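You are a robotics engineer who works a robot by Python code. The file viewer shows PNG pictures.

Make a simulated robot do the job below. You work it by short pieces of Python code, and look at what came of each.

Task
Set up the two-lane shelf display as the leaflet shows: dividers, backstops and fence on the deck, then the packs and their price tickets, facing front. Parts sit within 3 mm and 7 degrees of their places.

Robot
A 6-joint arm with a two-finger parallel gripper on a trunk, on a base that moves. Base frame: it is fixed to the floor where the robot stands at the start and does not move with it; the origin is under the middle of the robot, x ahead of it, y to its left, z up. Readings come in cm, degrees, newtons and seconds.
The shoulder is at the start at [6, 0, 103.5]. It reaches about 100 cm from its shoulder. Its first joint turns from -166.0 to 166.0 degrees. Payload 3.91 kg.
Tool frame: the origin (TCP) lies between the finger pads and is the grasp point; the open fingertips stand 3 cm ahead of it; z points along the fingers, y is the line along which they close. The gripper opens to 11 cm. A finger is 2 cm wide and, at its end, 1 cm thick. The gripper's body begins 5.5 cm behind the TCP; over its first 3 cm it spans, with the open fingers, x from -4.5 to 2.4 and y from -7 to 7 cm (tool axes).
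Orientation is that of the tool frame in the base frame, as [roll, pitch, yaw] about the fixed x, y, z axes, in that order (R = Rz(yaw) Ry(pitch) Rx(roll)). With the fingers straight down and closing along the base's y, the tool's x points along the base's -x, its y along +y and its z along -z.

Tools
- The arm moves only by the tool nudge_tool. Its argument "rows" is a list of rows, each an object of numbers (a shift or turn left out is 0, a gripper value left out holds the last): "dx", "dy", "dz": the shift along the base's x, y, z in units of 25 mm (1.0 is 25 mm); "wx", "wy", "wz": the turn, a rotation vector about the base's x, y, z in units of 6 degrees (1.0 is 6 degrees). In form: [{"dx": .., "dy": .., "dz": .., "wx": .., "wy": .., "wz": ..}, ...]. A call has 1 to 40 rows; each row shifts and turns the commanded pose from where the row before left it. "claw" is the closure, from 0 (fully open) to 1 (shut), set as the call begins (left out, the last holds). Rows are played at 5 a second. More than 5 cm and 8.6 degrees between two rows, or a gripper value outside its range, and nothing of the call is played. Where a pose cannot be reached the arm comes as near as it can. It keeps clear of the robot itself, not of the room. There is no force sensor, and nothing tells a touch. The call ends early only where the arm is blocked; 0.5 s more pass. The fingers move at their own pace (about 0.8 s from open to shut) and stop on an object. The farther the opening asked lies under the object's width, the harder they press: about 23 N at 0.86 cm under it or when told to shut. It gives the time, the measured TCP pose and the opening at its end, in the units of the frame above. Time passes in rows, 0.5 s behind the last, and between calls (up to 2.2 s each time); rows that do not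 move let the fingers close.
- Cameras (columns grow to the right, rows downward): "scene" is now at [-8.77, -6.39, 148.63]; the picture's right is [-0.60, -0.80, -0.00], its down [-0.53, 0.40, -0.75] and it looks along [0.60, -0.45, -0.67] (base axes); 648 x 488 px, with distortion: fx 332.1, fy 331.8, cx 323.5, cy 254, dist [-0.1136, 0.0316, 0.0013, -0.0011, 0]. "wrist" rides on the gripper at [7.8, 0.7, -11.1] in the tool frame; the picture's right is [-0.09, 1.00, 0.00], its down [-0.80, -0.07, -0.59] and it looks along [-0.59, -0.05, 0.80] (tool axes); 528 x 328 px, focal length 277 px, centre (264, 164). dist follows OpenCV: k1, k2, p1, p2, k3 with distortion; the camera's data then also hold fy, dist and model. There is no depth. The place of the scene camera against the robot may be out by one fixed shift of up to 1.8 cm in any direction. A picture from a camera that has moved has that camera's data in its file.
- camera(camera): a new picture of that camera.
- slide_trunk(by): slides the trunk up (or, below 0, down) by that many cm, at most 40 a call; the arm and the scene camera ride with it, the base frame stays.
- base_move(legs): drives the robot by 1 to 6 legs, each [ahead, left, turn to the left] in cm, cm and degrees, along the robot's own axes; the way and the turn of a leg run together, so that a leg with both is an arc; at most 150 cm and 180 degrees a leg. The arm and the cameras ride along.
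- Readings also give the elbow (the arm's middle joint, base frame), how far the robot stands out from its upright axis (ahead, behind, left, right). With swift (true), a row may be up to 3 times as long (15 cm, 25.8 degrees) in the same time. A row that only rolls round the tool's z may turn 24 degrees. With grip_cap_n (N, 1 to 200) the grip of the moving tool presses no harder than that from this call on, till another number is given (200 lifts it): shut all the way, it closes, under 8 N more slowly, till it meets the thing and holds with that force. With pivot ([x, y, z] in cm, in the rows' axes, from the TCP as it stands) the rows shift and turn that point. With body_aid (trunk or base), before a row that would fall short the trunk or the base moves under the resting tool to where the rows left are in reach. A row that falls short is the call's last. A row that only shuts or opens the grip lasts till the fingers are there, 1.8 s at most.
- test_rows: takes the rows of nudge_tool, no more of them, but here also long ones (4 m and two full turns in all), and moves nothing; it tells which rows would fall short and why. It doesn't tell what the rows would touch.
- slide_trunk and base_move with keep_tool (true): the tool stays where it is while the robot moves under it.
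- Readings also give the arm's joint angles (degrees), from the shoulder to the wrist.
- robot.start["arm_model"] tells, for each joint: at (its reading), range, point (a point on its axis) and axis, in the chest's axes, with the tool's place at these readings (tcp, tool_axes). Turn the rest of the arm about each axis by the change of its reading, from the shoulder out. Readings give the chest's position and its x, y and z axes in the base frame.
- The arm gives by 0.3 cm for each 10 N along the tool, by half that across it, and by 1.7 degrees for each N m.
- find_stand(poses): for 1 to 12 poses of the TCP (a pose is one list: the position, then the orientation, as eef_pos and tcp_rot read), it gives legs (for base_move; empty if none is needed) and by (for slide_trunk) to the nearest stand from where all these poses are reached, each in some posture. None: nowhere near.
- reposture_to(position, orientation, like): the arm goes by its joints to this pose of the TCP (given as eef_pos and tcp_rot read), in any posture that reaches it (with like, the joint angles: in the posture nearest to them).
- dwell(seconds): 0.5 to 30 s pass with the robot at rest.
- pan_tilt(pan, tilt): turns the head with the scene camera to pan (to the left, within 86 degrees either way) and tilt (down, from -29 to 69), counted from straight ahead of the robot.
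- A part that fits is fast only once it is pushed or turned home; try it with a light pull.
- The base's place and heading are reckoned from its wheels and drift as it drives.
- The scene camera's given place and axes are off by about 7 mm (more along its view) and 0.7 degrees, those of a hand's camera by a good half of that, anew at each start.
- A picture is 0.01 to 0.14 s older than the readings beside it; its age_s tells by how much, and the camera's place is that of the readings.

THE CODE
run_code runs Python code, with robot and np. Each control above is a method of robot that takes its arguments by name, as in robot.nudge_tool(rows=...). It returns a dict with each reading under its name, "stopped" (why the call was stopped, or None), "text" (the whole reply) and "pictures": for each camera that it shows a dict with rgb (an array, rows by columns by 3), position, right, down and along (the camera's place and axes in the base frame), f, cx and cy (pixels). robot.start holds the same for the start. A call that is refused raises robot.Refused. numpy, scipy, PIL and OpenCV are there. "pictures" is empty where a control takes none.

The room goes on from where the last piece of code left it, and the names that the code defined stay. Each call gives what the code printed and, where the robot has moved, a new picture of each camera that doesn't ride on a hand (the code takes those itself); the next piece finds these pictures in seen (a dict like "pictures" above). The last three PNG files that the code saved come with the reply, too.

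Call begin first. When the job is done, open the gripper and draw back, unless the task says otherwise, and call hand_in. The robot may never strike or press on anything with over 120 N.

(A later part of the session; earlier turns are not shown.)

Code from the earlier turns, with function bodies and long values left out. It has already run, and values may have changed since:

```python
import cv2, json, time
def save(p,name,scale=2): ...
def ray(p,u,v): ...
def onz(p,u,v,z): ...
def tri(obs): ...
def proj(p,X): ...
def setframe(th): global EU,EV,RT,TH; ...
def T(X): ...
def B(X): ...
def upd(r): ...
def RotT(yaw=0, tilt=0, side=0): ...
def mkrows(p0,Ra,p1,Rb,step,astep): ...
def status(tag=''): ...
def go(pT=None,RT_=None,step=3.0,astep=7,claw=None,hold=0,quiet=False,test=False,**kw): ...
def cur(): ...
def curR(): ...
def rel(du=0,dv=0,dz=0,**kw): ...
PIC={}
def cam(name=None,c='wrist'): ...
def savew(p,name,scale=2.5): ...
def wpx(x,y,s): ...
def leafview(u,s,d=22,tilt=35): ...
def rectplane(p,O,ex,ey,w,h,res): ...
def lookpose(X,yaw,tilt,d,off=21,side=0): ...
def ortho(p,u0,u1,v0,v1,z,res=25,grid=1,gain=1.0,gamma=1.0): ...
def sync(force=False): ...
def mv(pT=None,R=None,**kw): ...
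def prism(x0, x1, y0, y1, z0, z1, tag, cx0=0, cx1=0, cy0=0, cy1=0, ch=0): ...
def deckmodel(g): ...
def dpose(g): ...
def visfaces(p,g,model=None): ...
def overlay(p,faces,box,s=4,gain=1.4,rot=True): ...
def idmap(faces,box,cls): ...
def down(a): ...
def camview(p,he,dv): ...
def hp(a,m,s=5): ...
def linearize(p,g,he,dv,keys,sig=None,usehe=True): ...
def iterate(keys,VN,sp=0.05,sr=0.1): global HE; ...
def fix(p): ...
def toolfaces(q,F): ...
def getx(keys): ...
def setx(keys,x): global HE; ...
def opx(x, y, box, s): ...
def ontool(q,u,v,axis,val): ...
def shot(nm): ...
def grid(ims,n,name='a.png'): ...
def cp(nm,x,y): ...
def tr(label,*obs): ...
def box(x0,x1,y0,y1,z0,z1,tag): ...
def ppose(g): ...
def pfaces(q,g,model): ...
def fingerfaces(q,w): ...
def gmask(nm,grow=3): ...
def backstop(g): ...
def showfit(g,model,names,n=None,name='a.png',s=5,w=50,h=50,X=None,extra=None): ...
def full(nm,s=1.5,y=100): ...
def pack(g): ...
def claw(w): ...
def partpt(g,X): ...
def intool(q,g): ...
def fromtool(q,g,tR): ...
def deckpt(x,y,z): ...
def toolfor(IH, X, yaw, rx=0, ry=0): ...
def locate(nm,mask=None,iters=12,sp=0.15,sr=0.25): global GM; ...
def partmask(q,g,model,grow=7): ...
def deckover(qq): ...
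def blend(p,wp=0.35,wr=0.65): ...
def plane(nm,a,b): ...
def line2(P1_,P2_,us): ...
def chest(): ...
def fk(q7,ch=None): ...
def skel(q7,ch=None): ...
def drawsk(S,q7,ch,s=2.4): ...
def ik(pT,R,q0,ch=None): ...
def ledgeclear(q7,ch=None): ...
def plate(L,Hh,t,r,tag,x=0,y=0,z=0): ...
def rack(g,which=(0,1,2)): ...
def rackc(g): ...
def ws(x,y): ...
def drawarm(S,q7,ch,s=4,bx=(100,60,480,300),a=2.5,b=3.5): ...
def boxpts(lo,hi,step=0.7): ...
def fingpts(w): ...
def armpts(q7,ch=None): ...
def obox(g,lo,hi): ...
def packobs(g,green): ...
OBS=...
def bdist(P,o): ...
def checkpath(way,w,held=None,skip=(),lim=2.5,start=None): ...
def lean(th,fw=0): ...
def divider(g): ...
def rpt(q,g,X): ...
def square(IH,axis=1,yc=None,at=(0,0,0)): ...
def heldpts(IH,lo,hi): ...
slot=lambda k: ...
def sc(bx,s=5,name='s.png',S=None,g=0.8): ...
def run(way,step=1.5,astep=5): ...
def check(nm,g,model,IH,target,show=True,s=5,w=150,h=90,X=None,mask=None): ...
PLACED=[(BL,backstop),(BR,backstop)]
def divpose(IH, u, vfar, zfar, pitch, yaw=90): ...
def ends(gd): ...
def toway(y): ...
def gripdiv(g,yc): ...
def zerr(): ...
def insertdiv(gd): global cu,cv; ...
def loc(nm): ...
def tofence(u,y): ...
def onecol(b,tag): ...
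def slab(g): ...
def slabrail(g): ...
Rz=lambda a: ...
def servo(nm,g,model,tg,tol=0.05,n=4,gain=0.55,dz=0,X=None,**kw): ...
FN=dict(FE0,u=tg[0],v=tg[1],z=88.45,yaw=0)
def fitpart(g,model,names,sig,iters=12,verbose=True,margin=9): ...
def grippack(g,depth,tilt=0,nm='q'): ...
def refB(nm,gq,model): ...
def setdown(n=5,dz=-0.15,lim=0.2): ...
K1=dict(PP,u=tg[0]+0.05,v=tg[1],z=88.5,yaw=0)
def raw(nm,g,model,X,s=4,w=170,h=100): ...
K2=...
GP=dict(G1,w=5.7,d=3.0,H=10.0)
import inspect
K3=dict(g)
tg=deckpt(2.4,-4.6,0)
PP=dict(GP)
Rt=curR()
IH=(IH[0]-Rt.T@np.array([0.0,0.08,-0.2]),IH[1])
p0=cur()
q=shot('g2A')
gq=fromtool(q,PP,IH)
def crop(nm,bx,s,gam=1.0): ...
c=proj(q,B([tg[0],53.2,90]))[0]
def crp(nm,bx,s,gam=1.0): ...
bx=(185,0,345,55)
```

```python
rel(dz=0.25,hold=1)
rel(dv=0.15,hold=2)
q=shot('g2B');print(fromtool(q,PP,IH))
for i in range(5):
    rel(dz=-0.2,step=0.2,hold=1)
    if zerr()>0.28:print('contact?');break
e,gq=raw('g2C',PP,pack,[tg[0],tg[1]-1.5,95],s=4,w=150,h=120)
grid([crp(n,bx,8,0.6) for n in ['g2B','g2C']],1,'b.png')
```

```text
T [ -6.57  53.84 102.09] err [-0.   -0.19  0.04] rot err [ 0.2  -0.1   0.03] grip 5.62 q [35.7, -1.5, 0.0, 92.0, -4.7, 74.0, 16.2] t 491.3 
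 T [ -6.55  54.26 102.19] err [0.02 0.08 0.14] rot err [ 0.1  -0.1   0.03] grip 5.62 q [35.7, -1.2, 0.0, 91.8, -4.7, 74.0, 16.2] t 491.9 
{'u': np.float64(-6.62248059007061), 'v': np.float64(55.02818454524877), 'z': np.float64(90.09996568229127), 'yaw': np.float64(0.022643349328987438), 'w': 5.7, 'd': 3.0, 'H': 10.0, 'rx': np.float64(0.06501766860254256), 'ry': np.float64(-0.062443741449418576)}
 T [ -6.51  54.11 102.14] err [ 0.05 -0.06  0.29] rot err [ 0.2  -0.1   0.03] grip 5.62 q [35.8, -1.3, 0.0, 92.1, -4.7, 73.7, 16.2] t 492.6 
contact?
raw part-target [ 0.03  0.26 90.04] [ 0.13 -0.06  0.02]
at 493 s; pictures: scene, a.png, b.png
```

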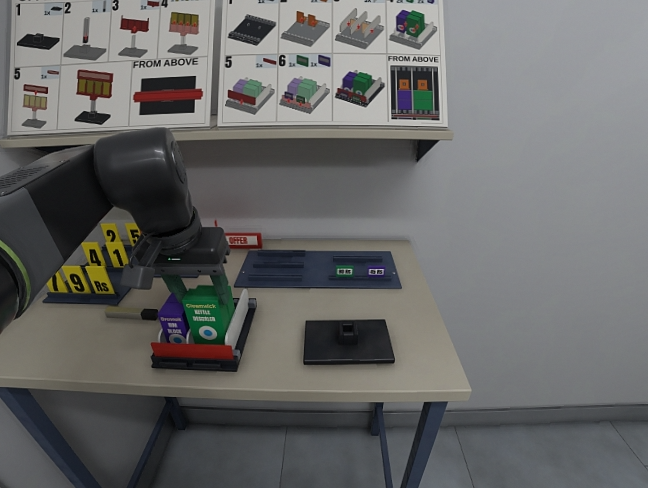

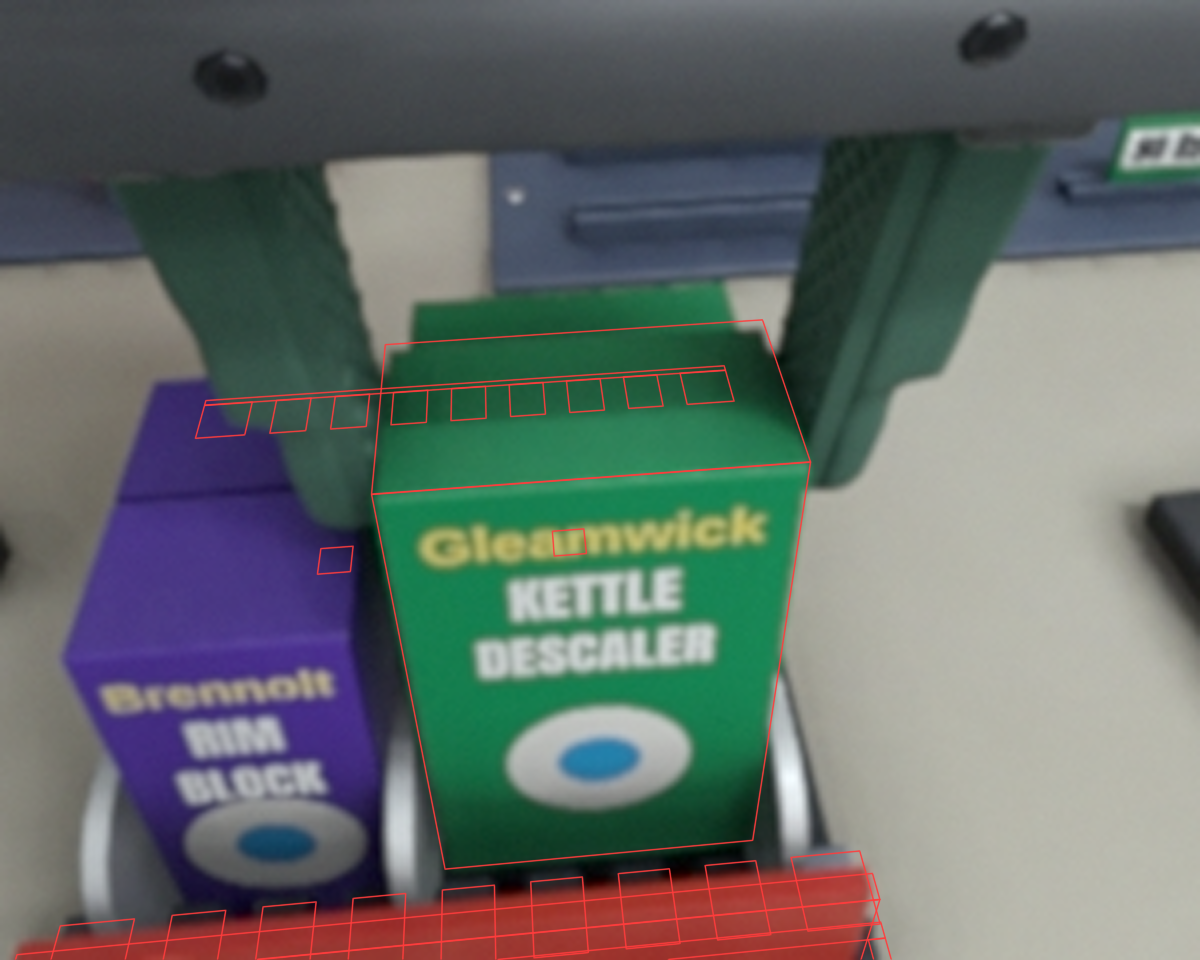

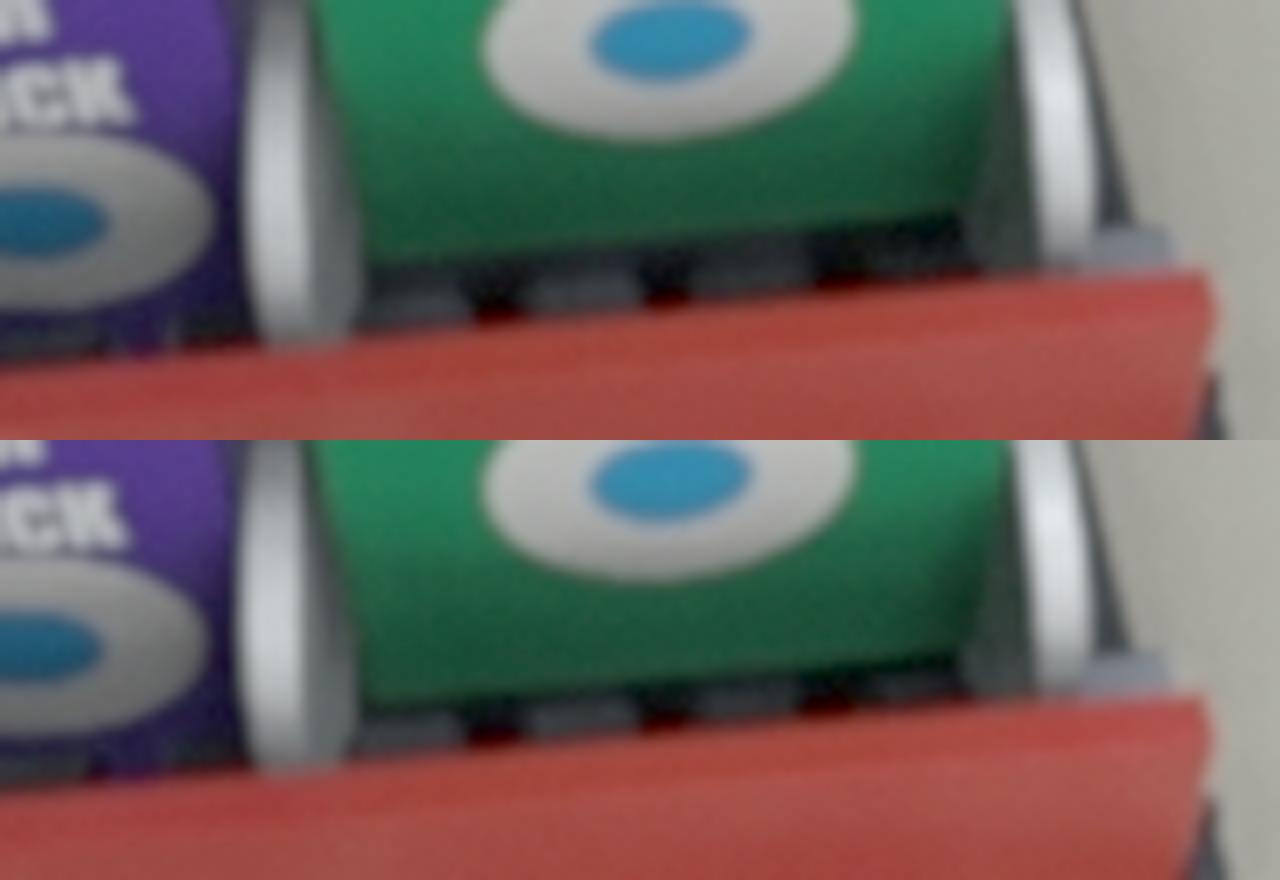

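```python
for i in range(4):
    rel(dz=-0.2,step=0.2,hold=1)
    if zerr()>0.36:print('contact?');break
e,gq=raw('g2D',PP,pack,[tg[0],tg[1]-1.5,95],s=4,w=150,h=120)
grid([crp(n,bx,8,0.6) for n in ['g2C','g2D']],1,'b.png')
```

```text
T [ -6.72  54.19 101.74] err [-0.15  0.01  0.09] rot err [ 0.2  -0.1   0.03] grip 5.62 q [35.7, -1.2, 0.0, 92.4, -4.7, 73.3, 16.3] t 493.3 
 T [ -6.53  54.19 101.58] err [0.04 0.02 0.13] rot err [ 0.1  -0.1   0.03] grip 5.62 q [35.8, -1.1, 0.0, 92.5, -4.7, 73.1, 16.2] t 494.0 
 T [ -6.62  54.17 101.42] err [-0.05 -0.    0.17] rot err [ 0.2  -0.1   0.03] grip 5.62 q [35.7, -1.1, 0.0, 92.9, -4.7, 72.7, 16.3] t 494.8 
 T [ -6.69  54.14 101.2 ] err [-0.12 -0.04  0.15] rot err [ 0.2  -0.1   0.03] grip 5.62 q [35.7, -1.0, 0.0, 93.1, -4.7, 72.4, 16.4] t 495.4 
raw part-target [-0.03  0.26 89.1 ] [ 0.13 -0.06  0.02]
at 495 s; pictures: scene, a.png, b.png
```

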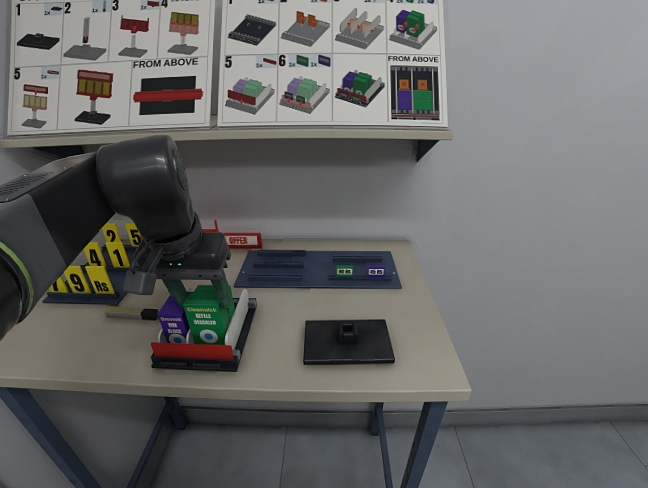

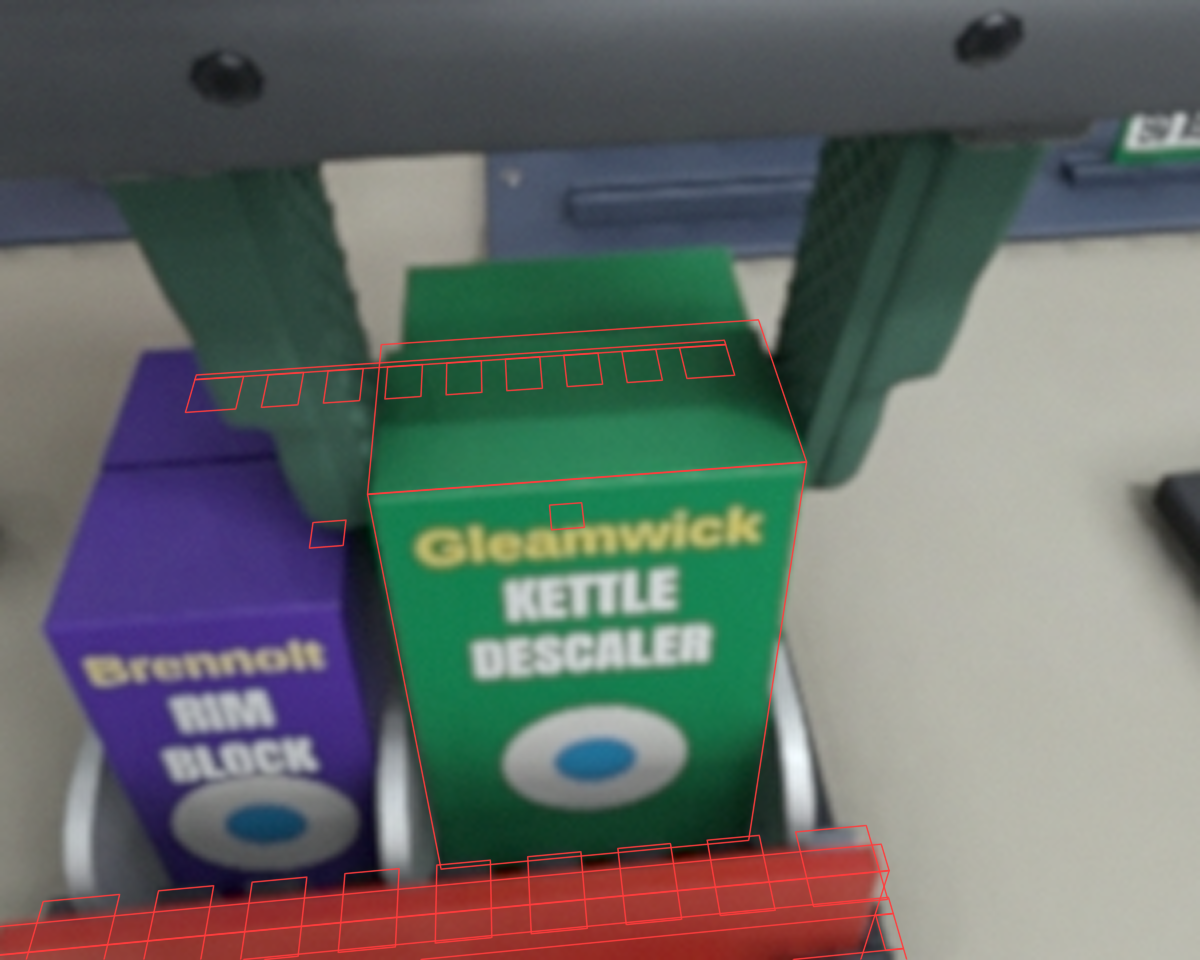

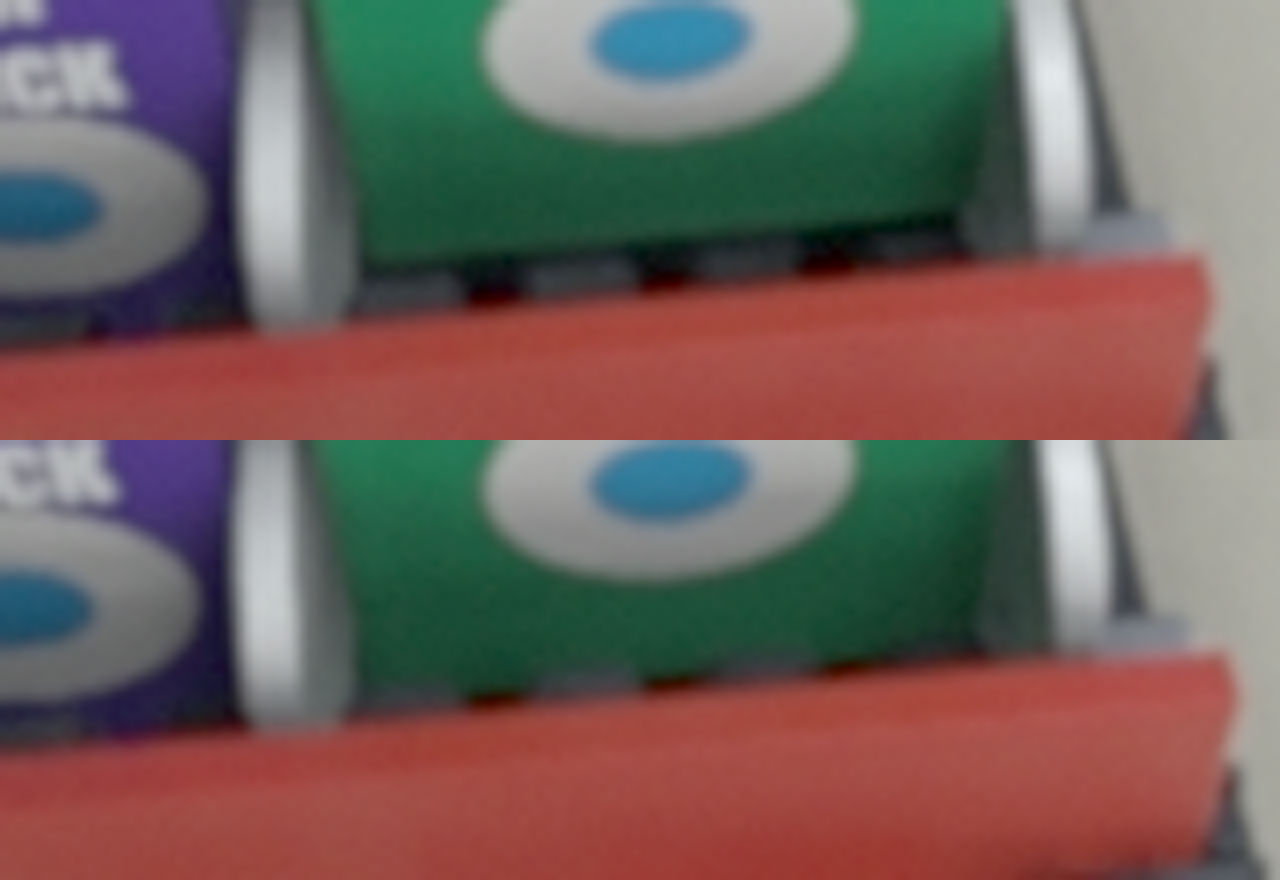

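```python
rel(dv=-0.03,dz=-0.25,step=0.2,hold=1)
setdown(n=5,dz=-0.15,lim=0.27)
e,gq=raw('g2E',PP,pack,[tg[0],tg[1]-1.5,95],s=4,w=150,h=120)
```

```text
T [ -6.58  54.11 100.93] err [-0.02 -0.04  0.13] rot err [ 0.2  -0.1   0.03] grip 5.62 q [35.8, -1.1, 0.0, 93.6, -4.7, 71.9, 16.4] t 496.1 
 T [ -6.57  54.22 100.74] err [-0.    0.08  0.09] rot err [ 0.2  -0.1   0.03] grip 5.62 q [35.9, -1.0, 0.0, 93.7, -4.7, 71.7, 16.3] t 496.6 
 T [ -6.59  54.13 100.67] err [-0.03 -0.02  0.17] rot err [ 0.2  -0.1   0.03] grip 5.62 q [35.7, -1.0, 0.0, 94.0, -4.8, 71.5, 16.5] t 497.1 
 T [ -6.61  54.06 100.58] err [-0.04 -0.08  0.23] rot err [ 0.2  -0.1   0.03] grip 5.62 q [35.8, -1.0, 0.0, 94.1, -4.7, 71.3, 16.4] t 497.6 
 T [ -6.63  54.07 100.58] err [-0.06 -0.08  0.38] rot err [ 0.3  -0.29  0.08] grip 5.62 q [35.7, -0.9, 0.0, 94.2, -4.8, 71.3, 16.5] t 498.1 
part z 88.48542892331811
raw part-target [ 0.05  0.22 88.55] [ 0.13 -0.19 -0.01]
at 499 s; pictures: scene, a.png
```

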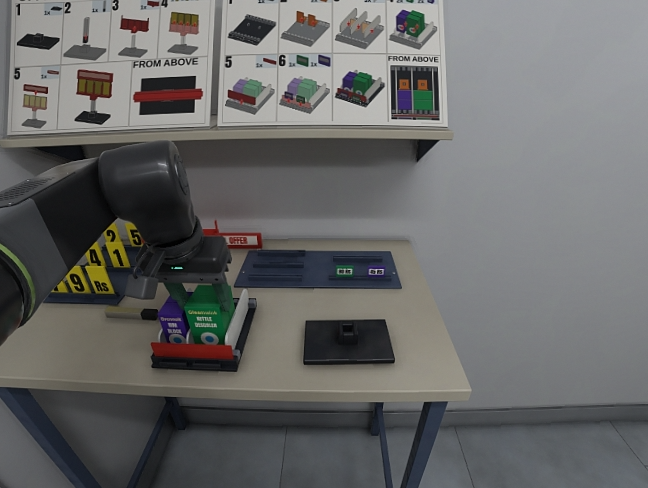

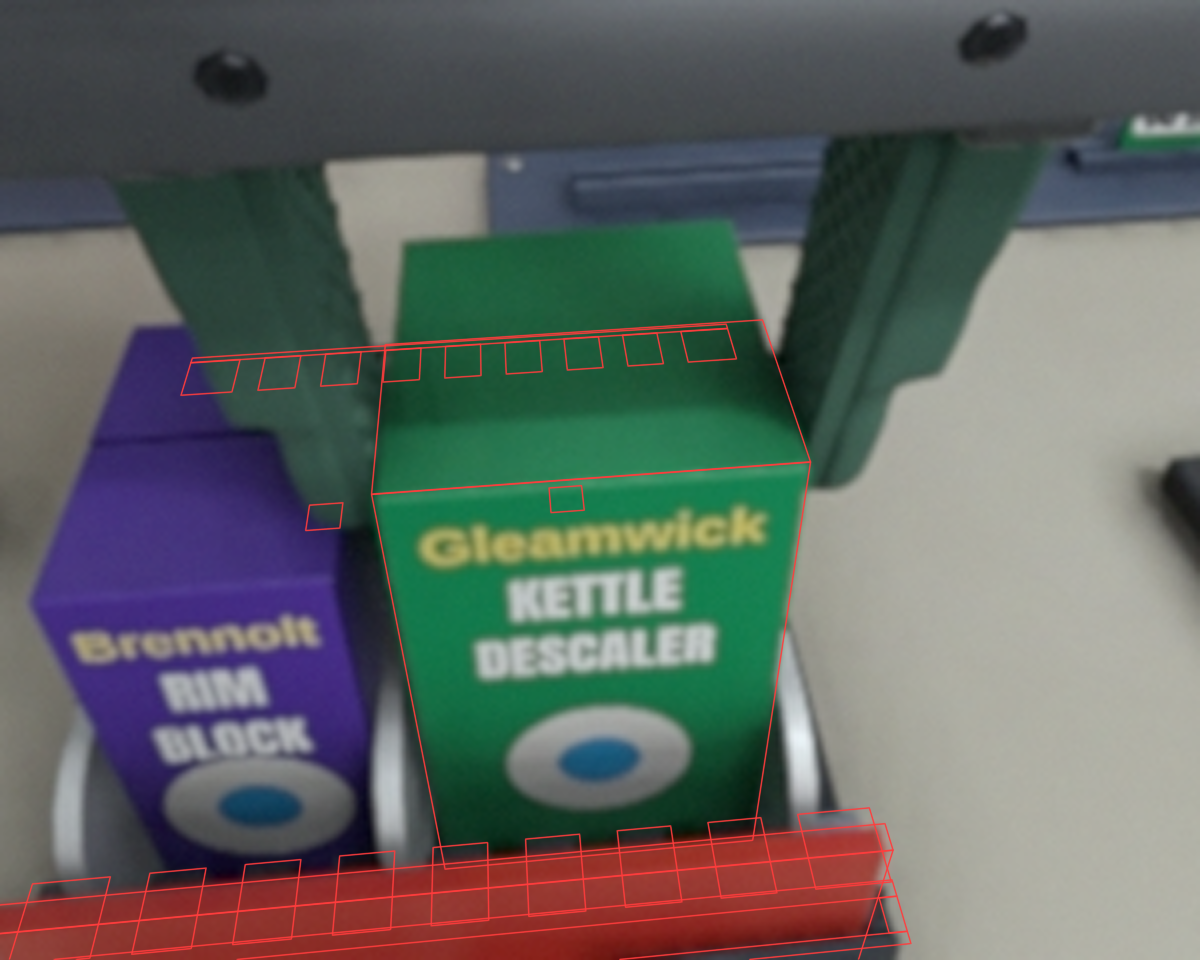

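```python
go(claw=claw(6.8),hold=5)
rel(dz=1.0,step=0.4,quiet=True);rel(dz=3,step=1,hold=2)
q=shot('g2F')
go(cur()+[-2.5,-1,2],RotT(0,10),claw=claw(10.5),hold=4)
q=shot('g2G')
K4=dict(GP,u=tg[0],v=tg[1],z=88.5,yaw=0)
showfit(K4,pack,['g2G'],X=[-9,55,95],s=4,w=140,h=110,extra=lambda q:pfaces(q,K1,pack)+pfaces(q,K2,pack)+pfaces(q,dict(K4,v=tg[1]+3.1),pack)+pfaces(q,FN,slab))
```

```text
T [ -6.52  54.04 100.68] err [ 0.05 -0.1   0.15] rot err [ 0.2  -0.29 -0.02] grip 6.79 q [35.7, -1.0, 0.0, 93.9, -4.7, 71.6, 16.4] t 500.4 
 T [ -6.5   54.01 104.57] err [ 0.07 -0.14  0.04] rot err [ 0.2  -0.29 -0.02] grip 6.79 q [35.8, -1.7, 0.0, 88.1, -4.6, 78.1, 15.9] t 502.5 
 T [ -9.11  53.14 106.62] err [-0.04 -0.01  0.09] rot err [ 0.2  -0.3  -0.09] grip 10.53 q [31.9, 0.1, 0.0, 82.6, -3.7, 87.8, 19.3] t 503.8
at 504 s; pictures: scene, a.png
```

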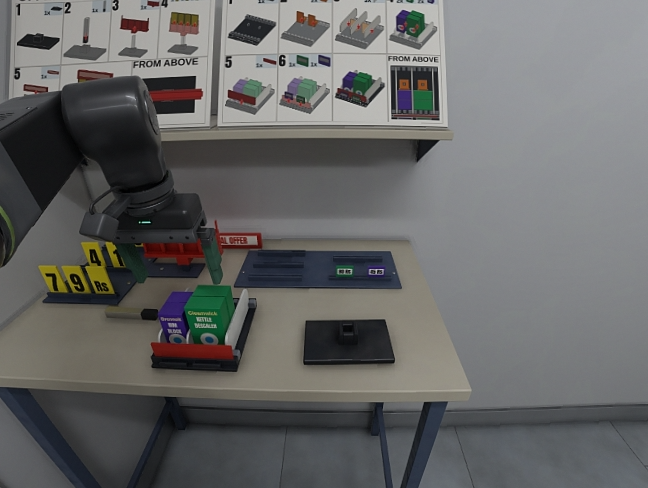

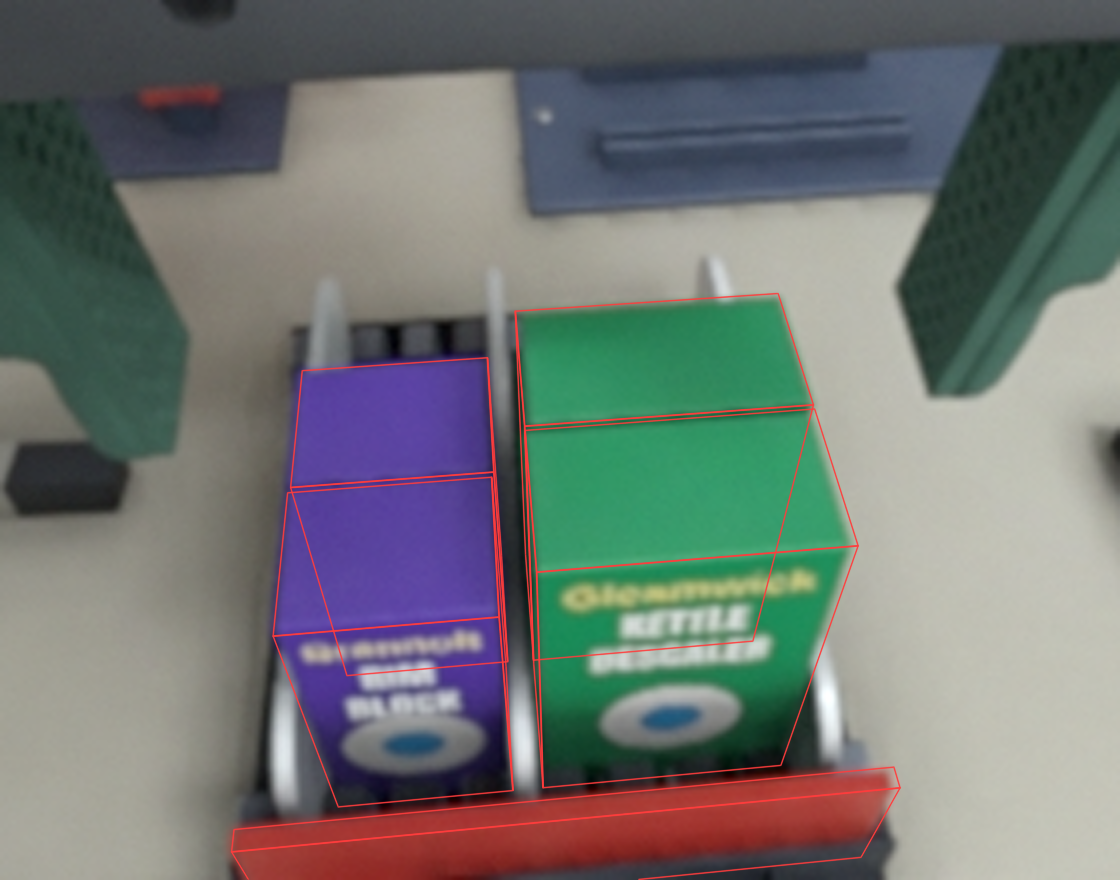

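```python
K4=dict(GP,u=tg[0],v=tg[1],z=88.5,yaw=0);PLACED.append((K4,pack));OBS['K4']=obox(K4,[-2.85,-1.5,80],[2.85,1.5,98.5])
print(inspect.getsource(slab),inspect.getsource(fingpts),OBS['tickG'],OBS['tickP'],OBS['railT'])
for tl in [15,20]:
    R=RotT(0,tl)
    way=[(np.array([8,60,107]),R),(np.array([19.5,71,98]),R),(np.array([23.1,74.5,97]),R),(np.array([23.1,75.3,92.9]),R),(np.array([23.1,75.3,95]),R)]
    checkpath(way,5.5,lim=4)
```

```text
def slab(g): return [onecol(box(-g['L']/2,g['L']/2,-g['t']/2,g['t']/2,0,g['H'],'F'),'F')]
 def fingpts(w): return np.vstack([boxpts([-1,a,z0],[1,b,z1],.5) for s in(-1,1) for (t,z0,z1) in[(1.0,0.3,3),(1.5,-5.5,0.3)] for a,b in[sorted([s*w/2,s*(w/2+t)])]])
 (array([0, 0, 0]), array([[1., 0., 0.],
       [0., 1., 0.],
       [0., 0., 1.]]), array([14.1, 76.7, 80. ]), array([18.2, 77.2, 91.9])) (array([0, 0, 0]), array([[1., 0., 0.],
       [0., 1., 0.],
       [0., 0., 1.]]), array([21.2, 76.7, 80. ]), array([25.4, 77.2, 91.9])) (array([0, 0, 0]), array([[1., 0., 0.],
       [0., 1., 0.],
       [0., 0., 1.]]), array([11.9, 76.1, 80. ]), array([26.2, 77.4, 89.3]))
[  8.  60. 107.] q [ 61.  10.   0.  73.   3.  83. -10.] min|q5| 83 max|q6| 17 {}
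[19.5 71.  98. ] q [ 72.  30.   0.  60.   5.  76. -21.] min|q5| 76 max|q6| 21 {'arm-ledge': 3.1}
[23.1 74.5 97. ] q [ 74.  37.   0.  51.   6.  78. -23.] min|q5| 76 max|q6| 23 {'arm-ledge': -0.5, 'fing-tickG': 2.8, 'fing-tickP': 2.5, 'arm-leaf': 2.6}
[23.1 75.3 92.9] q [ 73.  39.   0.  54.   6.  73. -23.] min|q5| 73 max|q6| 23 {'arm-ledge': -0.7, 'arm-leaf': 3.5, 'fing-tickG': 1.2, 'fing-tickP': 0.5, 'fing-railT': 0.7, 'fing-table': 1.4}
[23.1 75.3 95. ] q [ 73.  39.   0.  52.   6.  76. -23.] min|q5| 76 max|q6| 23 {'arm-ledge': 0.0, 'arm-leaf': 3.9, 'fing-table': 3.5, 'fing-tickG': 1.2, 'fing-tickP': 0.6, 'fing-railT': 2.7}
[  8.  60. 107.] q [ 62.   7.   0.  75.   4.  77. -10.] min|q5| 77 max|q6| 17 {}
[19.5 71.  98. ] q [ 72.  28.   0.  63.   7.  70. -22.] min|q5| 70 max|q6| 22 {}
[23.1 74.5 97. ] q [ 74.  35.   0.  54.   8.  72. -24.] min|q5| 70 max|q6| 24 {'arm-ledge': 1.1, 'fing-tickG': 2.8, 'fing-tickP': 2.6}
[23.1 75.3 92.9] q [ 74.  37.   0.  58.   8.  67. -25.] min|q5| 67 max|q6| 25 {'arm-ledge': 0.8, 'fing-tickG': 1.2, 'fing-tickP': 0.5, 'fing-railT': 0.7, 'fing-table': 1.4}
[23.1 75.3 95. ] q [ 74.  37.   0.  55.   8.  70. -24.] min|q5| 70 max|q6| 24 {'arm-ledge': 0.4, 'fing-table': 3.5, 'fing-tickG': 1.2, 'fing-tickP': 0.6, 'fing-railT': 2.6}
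at 504 s; pictures: none, as the robot has not moved
```

```python
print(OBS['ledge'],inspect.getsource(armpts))
for tl in [24,27,30]:
    R=RotT(0,tl);fc=R@np.array([-1,0,3]);print(tl,fc)
    way=[]
    for u in (16.1,23.1):
        P=np.array([u,76.75+0.35,90.3])-fc
        way+=[(P+[0,-2,4],R),(P+[0,0,3],R),(P,R)]
    checkpath(way,5.5,lim=5,skip=('tickG','tickP','railT'),start=way[0])
    P=np.array([-6.63,50.98,90.55])-fc
    checkpath([(P+[0,0,3],R),(P,R),(P+[-5.6,0,0],R)],4.6,lim=3)
```

```text
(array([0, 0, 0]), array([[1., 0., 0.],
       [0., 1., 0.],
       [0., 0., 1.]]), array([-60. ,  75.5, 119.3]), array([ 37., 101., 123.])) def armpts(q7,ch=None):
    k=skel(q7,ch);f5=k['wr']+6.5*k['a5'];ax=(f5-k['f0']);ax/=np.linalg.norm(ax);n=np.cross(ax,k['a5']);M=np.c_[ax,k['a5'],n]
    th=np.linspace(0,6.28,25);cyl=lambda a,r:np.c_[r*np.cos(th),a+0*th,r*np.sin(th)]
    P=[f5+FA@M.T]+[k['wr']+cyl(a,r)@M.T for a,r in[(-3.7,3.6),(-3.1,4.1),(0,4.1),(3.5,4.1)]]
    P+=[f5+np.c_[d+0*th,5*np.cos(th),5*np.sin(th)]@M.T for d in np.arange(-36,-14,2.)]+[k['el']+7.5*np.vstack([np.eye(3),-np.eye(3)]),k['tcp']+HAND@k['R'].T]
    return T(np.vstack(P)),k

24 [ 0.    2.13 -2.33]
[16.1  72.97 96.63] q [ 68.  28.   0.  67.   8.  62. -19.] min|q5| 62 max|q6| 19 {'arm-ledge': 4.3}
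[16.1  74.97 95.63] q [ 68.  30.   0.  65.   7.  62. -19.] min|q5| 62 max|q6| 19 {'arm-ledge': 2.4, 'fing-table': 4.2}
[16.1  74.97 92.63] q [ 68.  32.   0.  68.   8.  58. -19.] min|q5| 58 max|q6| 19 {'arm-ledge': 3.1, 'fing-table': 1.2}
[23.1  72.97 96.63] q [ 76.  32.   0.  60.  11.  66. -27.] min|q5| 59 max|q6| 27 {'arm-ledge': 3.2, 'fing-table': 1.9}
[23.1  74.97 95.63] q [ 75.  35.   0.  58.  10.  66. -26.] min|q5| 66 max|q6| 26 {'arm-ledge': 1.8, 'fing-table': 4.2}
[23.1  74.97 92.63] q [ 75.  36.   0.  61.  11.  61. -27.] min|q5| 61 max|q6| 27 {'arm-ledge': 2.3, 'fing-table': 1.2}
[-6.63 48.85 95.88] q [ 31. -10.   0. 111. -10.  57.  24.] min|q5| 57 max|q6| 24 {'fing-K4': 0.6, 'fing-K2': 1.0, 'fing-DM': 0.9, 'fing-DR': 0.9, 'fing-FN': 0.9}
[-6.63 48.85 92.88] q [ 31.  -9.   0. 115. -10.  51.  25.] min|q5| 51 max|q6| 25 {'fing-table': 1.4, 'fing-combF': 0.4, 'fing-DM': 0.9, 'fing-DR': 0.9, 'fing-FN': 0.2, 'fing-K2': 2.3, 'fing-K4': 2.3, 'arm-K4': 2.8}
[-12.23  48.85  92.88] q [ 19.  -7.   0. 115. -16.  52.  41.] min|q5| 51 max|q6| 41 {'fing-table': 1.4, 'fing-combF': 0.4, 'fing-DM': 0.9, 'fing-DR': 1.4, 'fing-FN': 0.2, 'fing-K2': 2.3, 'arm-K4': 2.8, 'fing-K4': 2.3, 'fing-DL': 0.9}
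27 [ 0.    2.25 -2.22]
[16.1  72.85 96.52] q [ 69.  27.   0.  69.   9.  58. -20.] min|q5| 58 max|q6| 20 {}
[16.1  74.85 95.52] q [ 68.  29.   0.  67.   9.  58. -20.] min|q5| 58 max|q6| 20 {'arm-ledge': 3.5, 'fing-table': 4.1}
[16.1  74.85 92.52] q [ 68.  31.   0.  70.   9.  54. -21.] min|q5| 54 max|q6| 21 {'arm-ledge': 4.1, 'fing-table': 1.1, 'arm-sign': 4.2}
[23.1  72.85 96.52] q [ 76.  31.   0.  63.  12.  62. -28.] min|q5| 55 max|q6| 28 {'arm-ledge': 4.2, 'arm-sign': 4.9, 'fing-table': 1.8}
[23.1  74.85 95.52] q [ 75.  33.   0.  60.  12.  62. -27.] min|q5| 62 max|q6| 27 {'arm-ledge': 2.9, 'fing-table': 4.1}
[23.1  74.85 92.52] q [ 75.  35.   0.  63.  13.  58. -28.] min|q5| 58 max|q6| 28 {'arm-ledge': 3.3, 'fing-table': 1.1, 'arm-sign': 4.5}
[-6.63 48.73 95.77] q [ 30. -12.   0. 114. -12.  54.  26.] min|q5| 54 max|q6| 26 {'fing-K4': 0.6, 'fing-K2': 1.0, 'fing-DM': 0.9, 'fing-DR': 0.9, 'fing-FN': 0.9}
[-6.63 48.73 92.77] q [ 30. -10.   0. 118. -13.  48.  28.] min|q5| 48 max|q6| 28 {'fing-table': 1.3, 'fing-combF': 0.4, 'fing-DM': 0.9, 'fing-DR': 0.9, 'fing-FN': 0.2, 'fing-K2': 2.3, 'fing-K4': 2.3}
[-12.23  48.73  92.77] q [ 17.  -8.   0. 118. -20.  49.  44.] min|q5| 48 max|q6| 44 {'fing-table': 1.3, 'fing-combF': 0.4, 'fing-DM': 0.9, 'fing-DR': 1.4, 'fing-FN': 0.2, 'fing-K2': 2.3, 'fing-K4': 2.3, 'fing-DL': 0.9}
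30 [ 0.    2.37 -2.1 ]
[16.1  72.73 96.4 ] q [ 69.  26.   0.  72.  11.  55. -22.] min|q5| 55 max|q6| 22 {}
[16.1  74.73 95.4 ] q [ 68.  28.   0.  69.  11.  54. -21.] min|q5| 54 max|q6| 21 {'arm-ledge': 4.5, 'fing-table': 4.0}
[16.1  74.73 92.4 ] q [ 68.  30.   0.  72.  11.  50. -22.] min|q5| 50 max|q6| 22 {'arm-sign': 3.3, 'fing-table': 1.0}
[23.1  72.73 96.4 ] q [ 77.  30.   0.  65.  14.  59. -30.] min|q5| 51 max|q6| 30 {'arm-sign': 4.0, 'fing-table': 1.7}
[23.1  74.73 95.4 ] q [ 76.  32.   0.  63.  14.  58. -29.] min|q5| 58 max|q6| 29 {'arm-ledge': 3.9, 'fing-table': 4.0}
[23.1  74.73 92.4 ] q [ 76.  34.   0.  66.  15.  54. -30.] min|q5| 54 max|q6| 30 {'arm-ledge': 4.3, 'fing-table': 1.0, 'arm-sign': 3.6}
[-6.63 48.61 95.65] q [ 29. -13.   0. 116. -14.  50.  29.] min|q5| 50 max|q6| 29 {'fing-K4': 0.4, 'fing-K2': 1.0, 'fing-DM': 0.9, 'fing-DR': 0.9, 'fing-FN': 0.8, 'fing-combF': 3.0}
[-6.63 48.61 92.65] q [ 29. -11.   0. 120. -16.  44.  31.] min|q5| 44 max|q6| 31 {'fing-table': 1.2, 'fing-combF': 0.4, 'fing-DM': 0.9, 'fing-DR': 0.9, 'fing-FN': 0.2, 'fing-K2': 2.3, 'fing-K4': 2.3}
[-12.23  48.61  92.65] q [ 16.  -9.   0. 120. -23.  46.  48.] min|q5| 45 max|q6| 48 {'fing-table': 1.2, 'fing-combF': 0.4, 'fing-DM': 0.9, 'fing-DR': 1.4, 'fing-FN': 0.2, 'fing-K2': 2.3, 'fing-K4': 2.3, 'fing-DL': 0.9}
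at 504 s; pictures: none, as the robot has not moved
```

```python
R25=RotT(0,25)
way=[(np.array([8,60,107]),R25),(np.array([23.1,72,96.5]),R25),(np.array([16.1,72,96.5]),R25),(np.array([16.1,74.3,96]),R25)]
checkpath(way,8,lim=3)
go(claw=claw(8),hold=2,quiet=True)
run(way[:2],step=2);go(hold=2,quiet=True);shot('t1')
run(way[2:3],step=1.5);go(hold=2,quiet=True);shot('t2')
grid([full('t1',2.6,110),full('t2',2.6,110)],1,'a.png')
```

```text
[  8.  60. 107.] q [ 62.   5.   0.  78.   5.  72. -11.] min|q5| 72 max|q6| 17 {}
[23.1 72.  96.5] q [ 76.  31.   0.  63.  11.  64. -28.] min|q5| 64 max|q6| 28 {}
[16.1 72.  96.5] q [ 69.  26.   0.  70.   8.  60. -20.] min|q5| 60 max|q6| 26 {}
[16.1 74.3 96. ] q [ 68.  29.   0.  66.   8.  61. -19.] min|q5| 61 max|q6| 19 {'fing-tickG': 2.6, 'fing-tickP': 1.7}
 T [23.14 72.11 96.68] err [0.04 0.1  0.17] rot err [ 0.09 -0.   -0.03] grip 8.0 q [75.9, 30.2, 0.0, 62.9, 11.3, 64.2, -27.5] t 511.3 
 T [15.99 71.97 96.67] err [-0.1  -0.03  0.16] rot err [ 0.09 -0.08 -0.16] grip 8.0 q [68.6, 26.0, 0.0, 69.6, 8.2, 60.6, -19.8] t 513.4
at 514 s; pictures: scene, a.png
```

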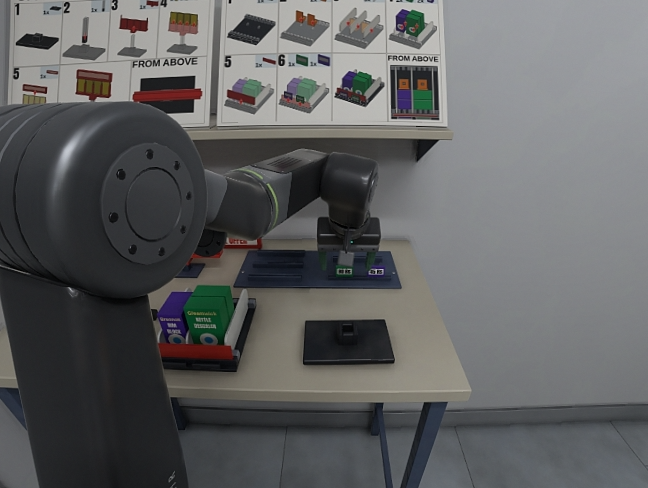

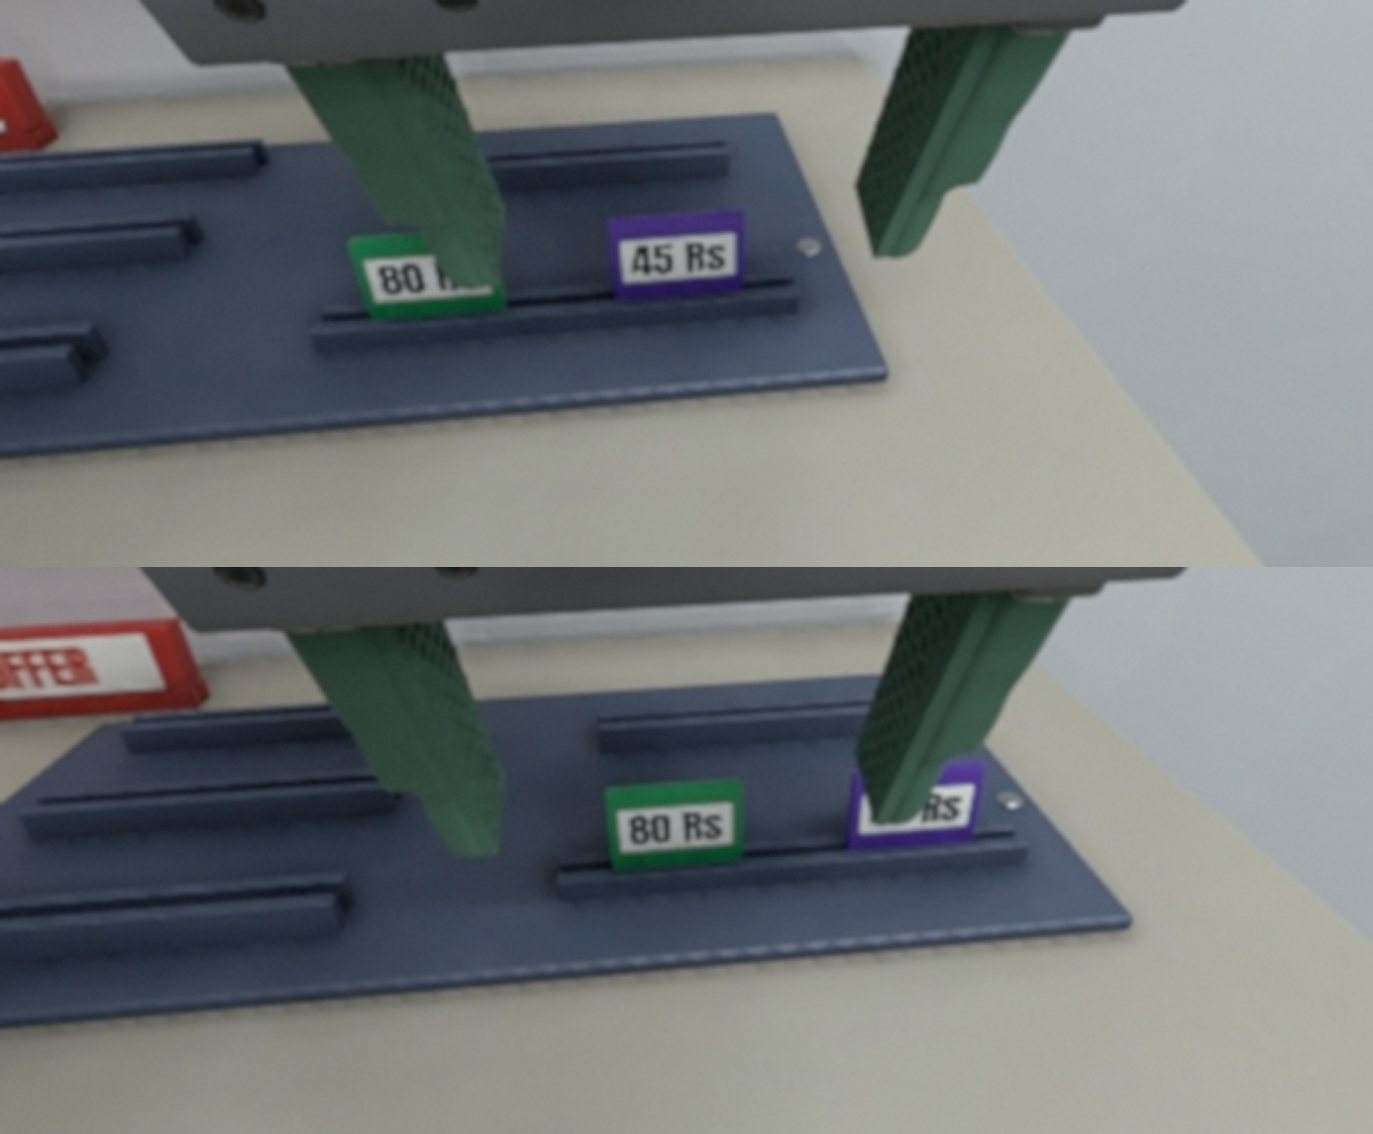

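```python
way=[(np.array([16.1,74.0,95.6]),R25),(np.array([19.6,71,95.5]),RotT(0,30)),(np.array([19.6,72,100]),RotT(0,20))]
checkpath(way,10.5,lim=3)
```

```text
[16.1 74.  95.6] q [ 68.  29.   0.  67.   8.  60. -19.] min|q5| 60 max|q6| 19 {'fing-tickP': 1.5}
[19.6 71.  95.5] q [ 74.  26.   0.  72.  13.  55. -27.] min|q5| 55 max|q6| 27 {'fing-tickG': 2.9, 'fing-tickP': 2.0}
[ 19.6  72.  100. ] q [ 72.  29.   0.  59.   7.  73. -21.] min|q5| 61 max|q6| 25 {}
at 514 s; pictures: none, as the robot has not moved
```

```python
go(claw=claw(10.5),hold=3,quiet=True)
for i,w in enumerate(way):
    run([w],step=1.2);go(hold=2,quiet=True);shot('t%d'%(3+i))
def ticket(g):
    # origin: middle of the top edge; visible part down to -Hv
    b=onecol(box(-g['L']/2,g['L']/2,-g['t']/2,g['t']/2,-g['Hv'],0,'F'),'F');y=-g['t']/2
    b[1].append(('lab',np.array([[-g['lw'],y,-g['l1']],[g['lw'],y,-g['l1']],[g['lw'],y,-g['l0']],[-g['lw'],y,-g['l0']]])))
    return [b]
TG=dict(u=16.1,v=76.75,z=91.85,yaw=0,rx=0,L=3.9,t=0.25,Hv=2.7,lw=1.66,l0=0.6,l1=2.3)
TG=fitpart(TG,ticket,['t2','t3','t4','t5'],dict(u=.3,v=.3,z=.3,yaw=1,rx=3,L=.2,Hv=.3,lw=.2,l0=.3,l1=.3),16)
showfit(TG,ticket,['t2','t3','t4','t5'],n=2,s=8,w=42,h=30)
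```

```text
T [16.09 74.1  95.56] err [-0.01  0.09 -0.04] rot err [-0.   -0.    0.06] grip 10.51 q [67.9, 28.7, 0.0, 67.1, 8.0, 60.2, -19.2] t 516.5 
 T [19.66 70.99 95.64] err [ 0.06 -0.01  0.13] rot err [-0.18 -0.    0.06] grip 10.51 q [73.6, 25.9, 0.0, 71.8, 13.3, 55.1, -27.3] t 518.4 
 T [ 19.62  72.11 100.08] err [0.02 0.1  0.07] rot err [ 0.   -0.09  0.03] grip 10.51 q [71.6, 29.0, 0.0, 58.8, 7.0, 73.3, -21.2] t 520.3 
res [15.8 16.  16.8 18.9] u=15.98(0.01) v=76.75(0.03) z=91.79(0.03) yaw=0.15(0.29) rx=-5.26(1.15) L=3.76(0.02) Hv=2.09(0.03) lw=1.62(0.01) l0=0.59(0.01) l1=2.03(0.03) last 0.5
at 521 s; pictures: scene, a.png
```

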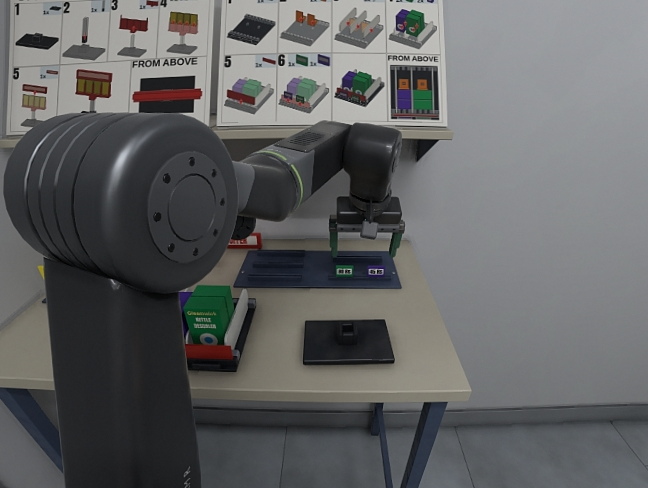

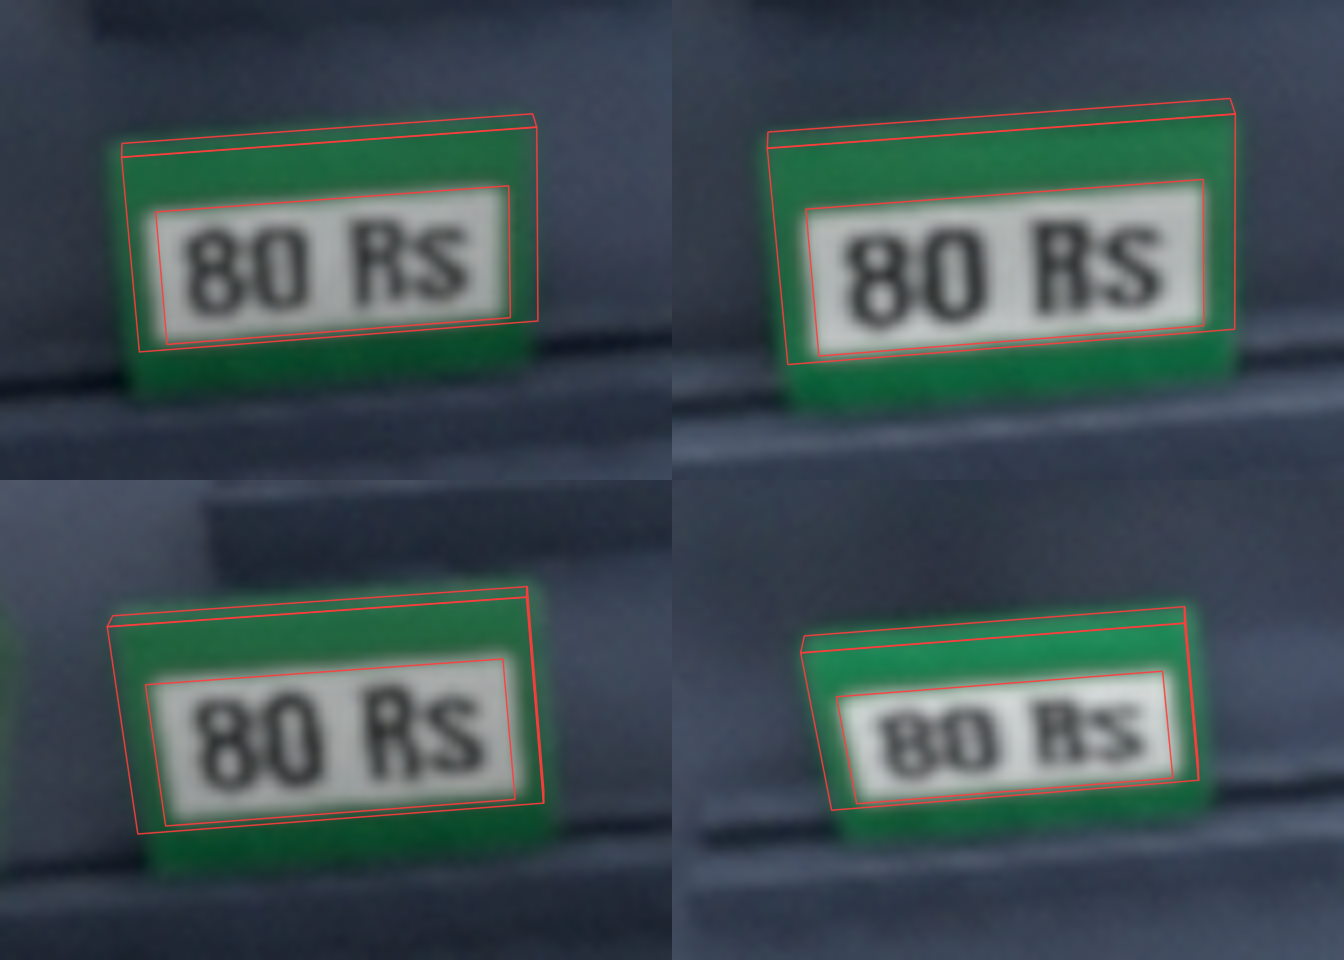

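```python
way=[(np.array([18,68.5,103]),RotT(0,5)),(np.array([18,69,99]),RotT(0,25)),(np.array([19.6,72,97]),RotT(0,45))]
checkpath(way,10.5,lim=4)
q=fix(PIC['t3']);bx=(60,20,470,200)
grid([np.ascontiguousarray(overlay(q,fingerfaces(q,PIC['t3']['grip']),bx,3,1.3))],1,'a.png')
```

```text
[ 18.   68.5 103. ] q [ 70.  30.   0.  52.   2.  93. -18.] min|q5| 79 max|q6| 20 {'arm-ledge': 1.9}
[18. 69. 99.] q [ 72.  23.   0.  70.  10.  64. -23.] min|q5| 64 max|q6| 23 {'arm-ledge': 3.6}
[19.6 72.  97. ] q [ 76.  23.   0.  77.  26.  41. -38.] min|q5| 41 max|q6| 38 {'fing-tickG': 3.9, 'fing-tickP': 3.9}
at 521 s; pictures: a.png
```

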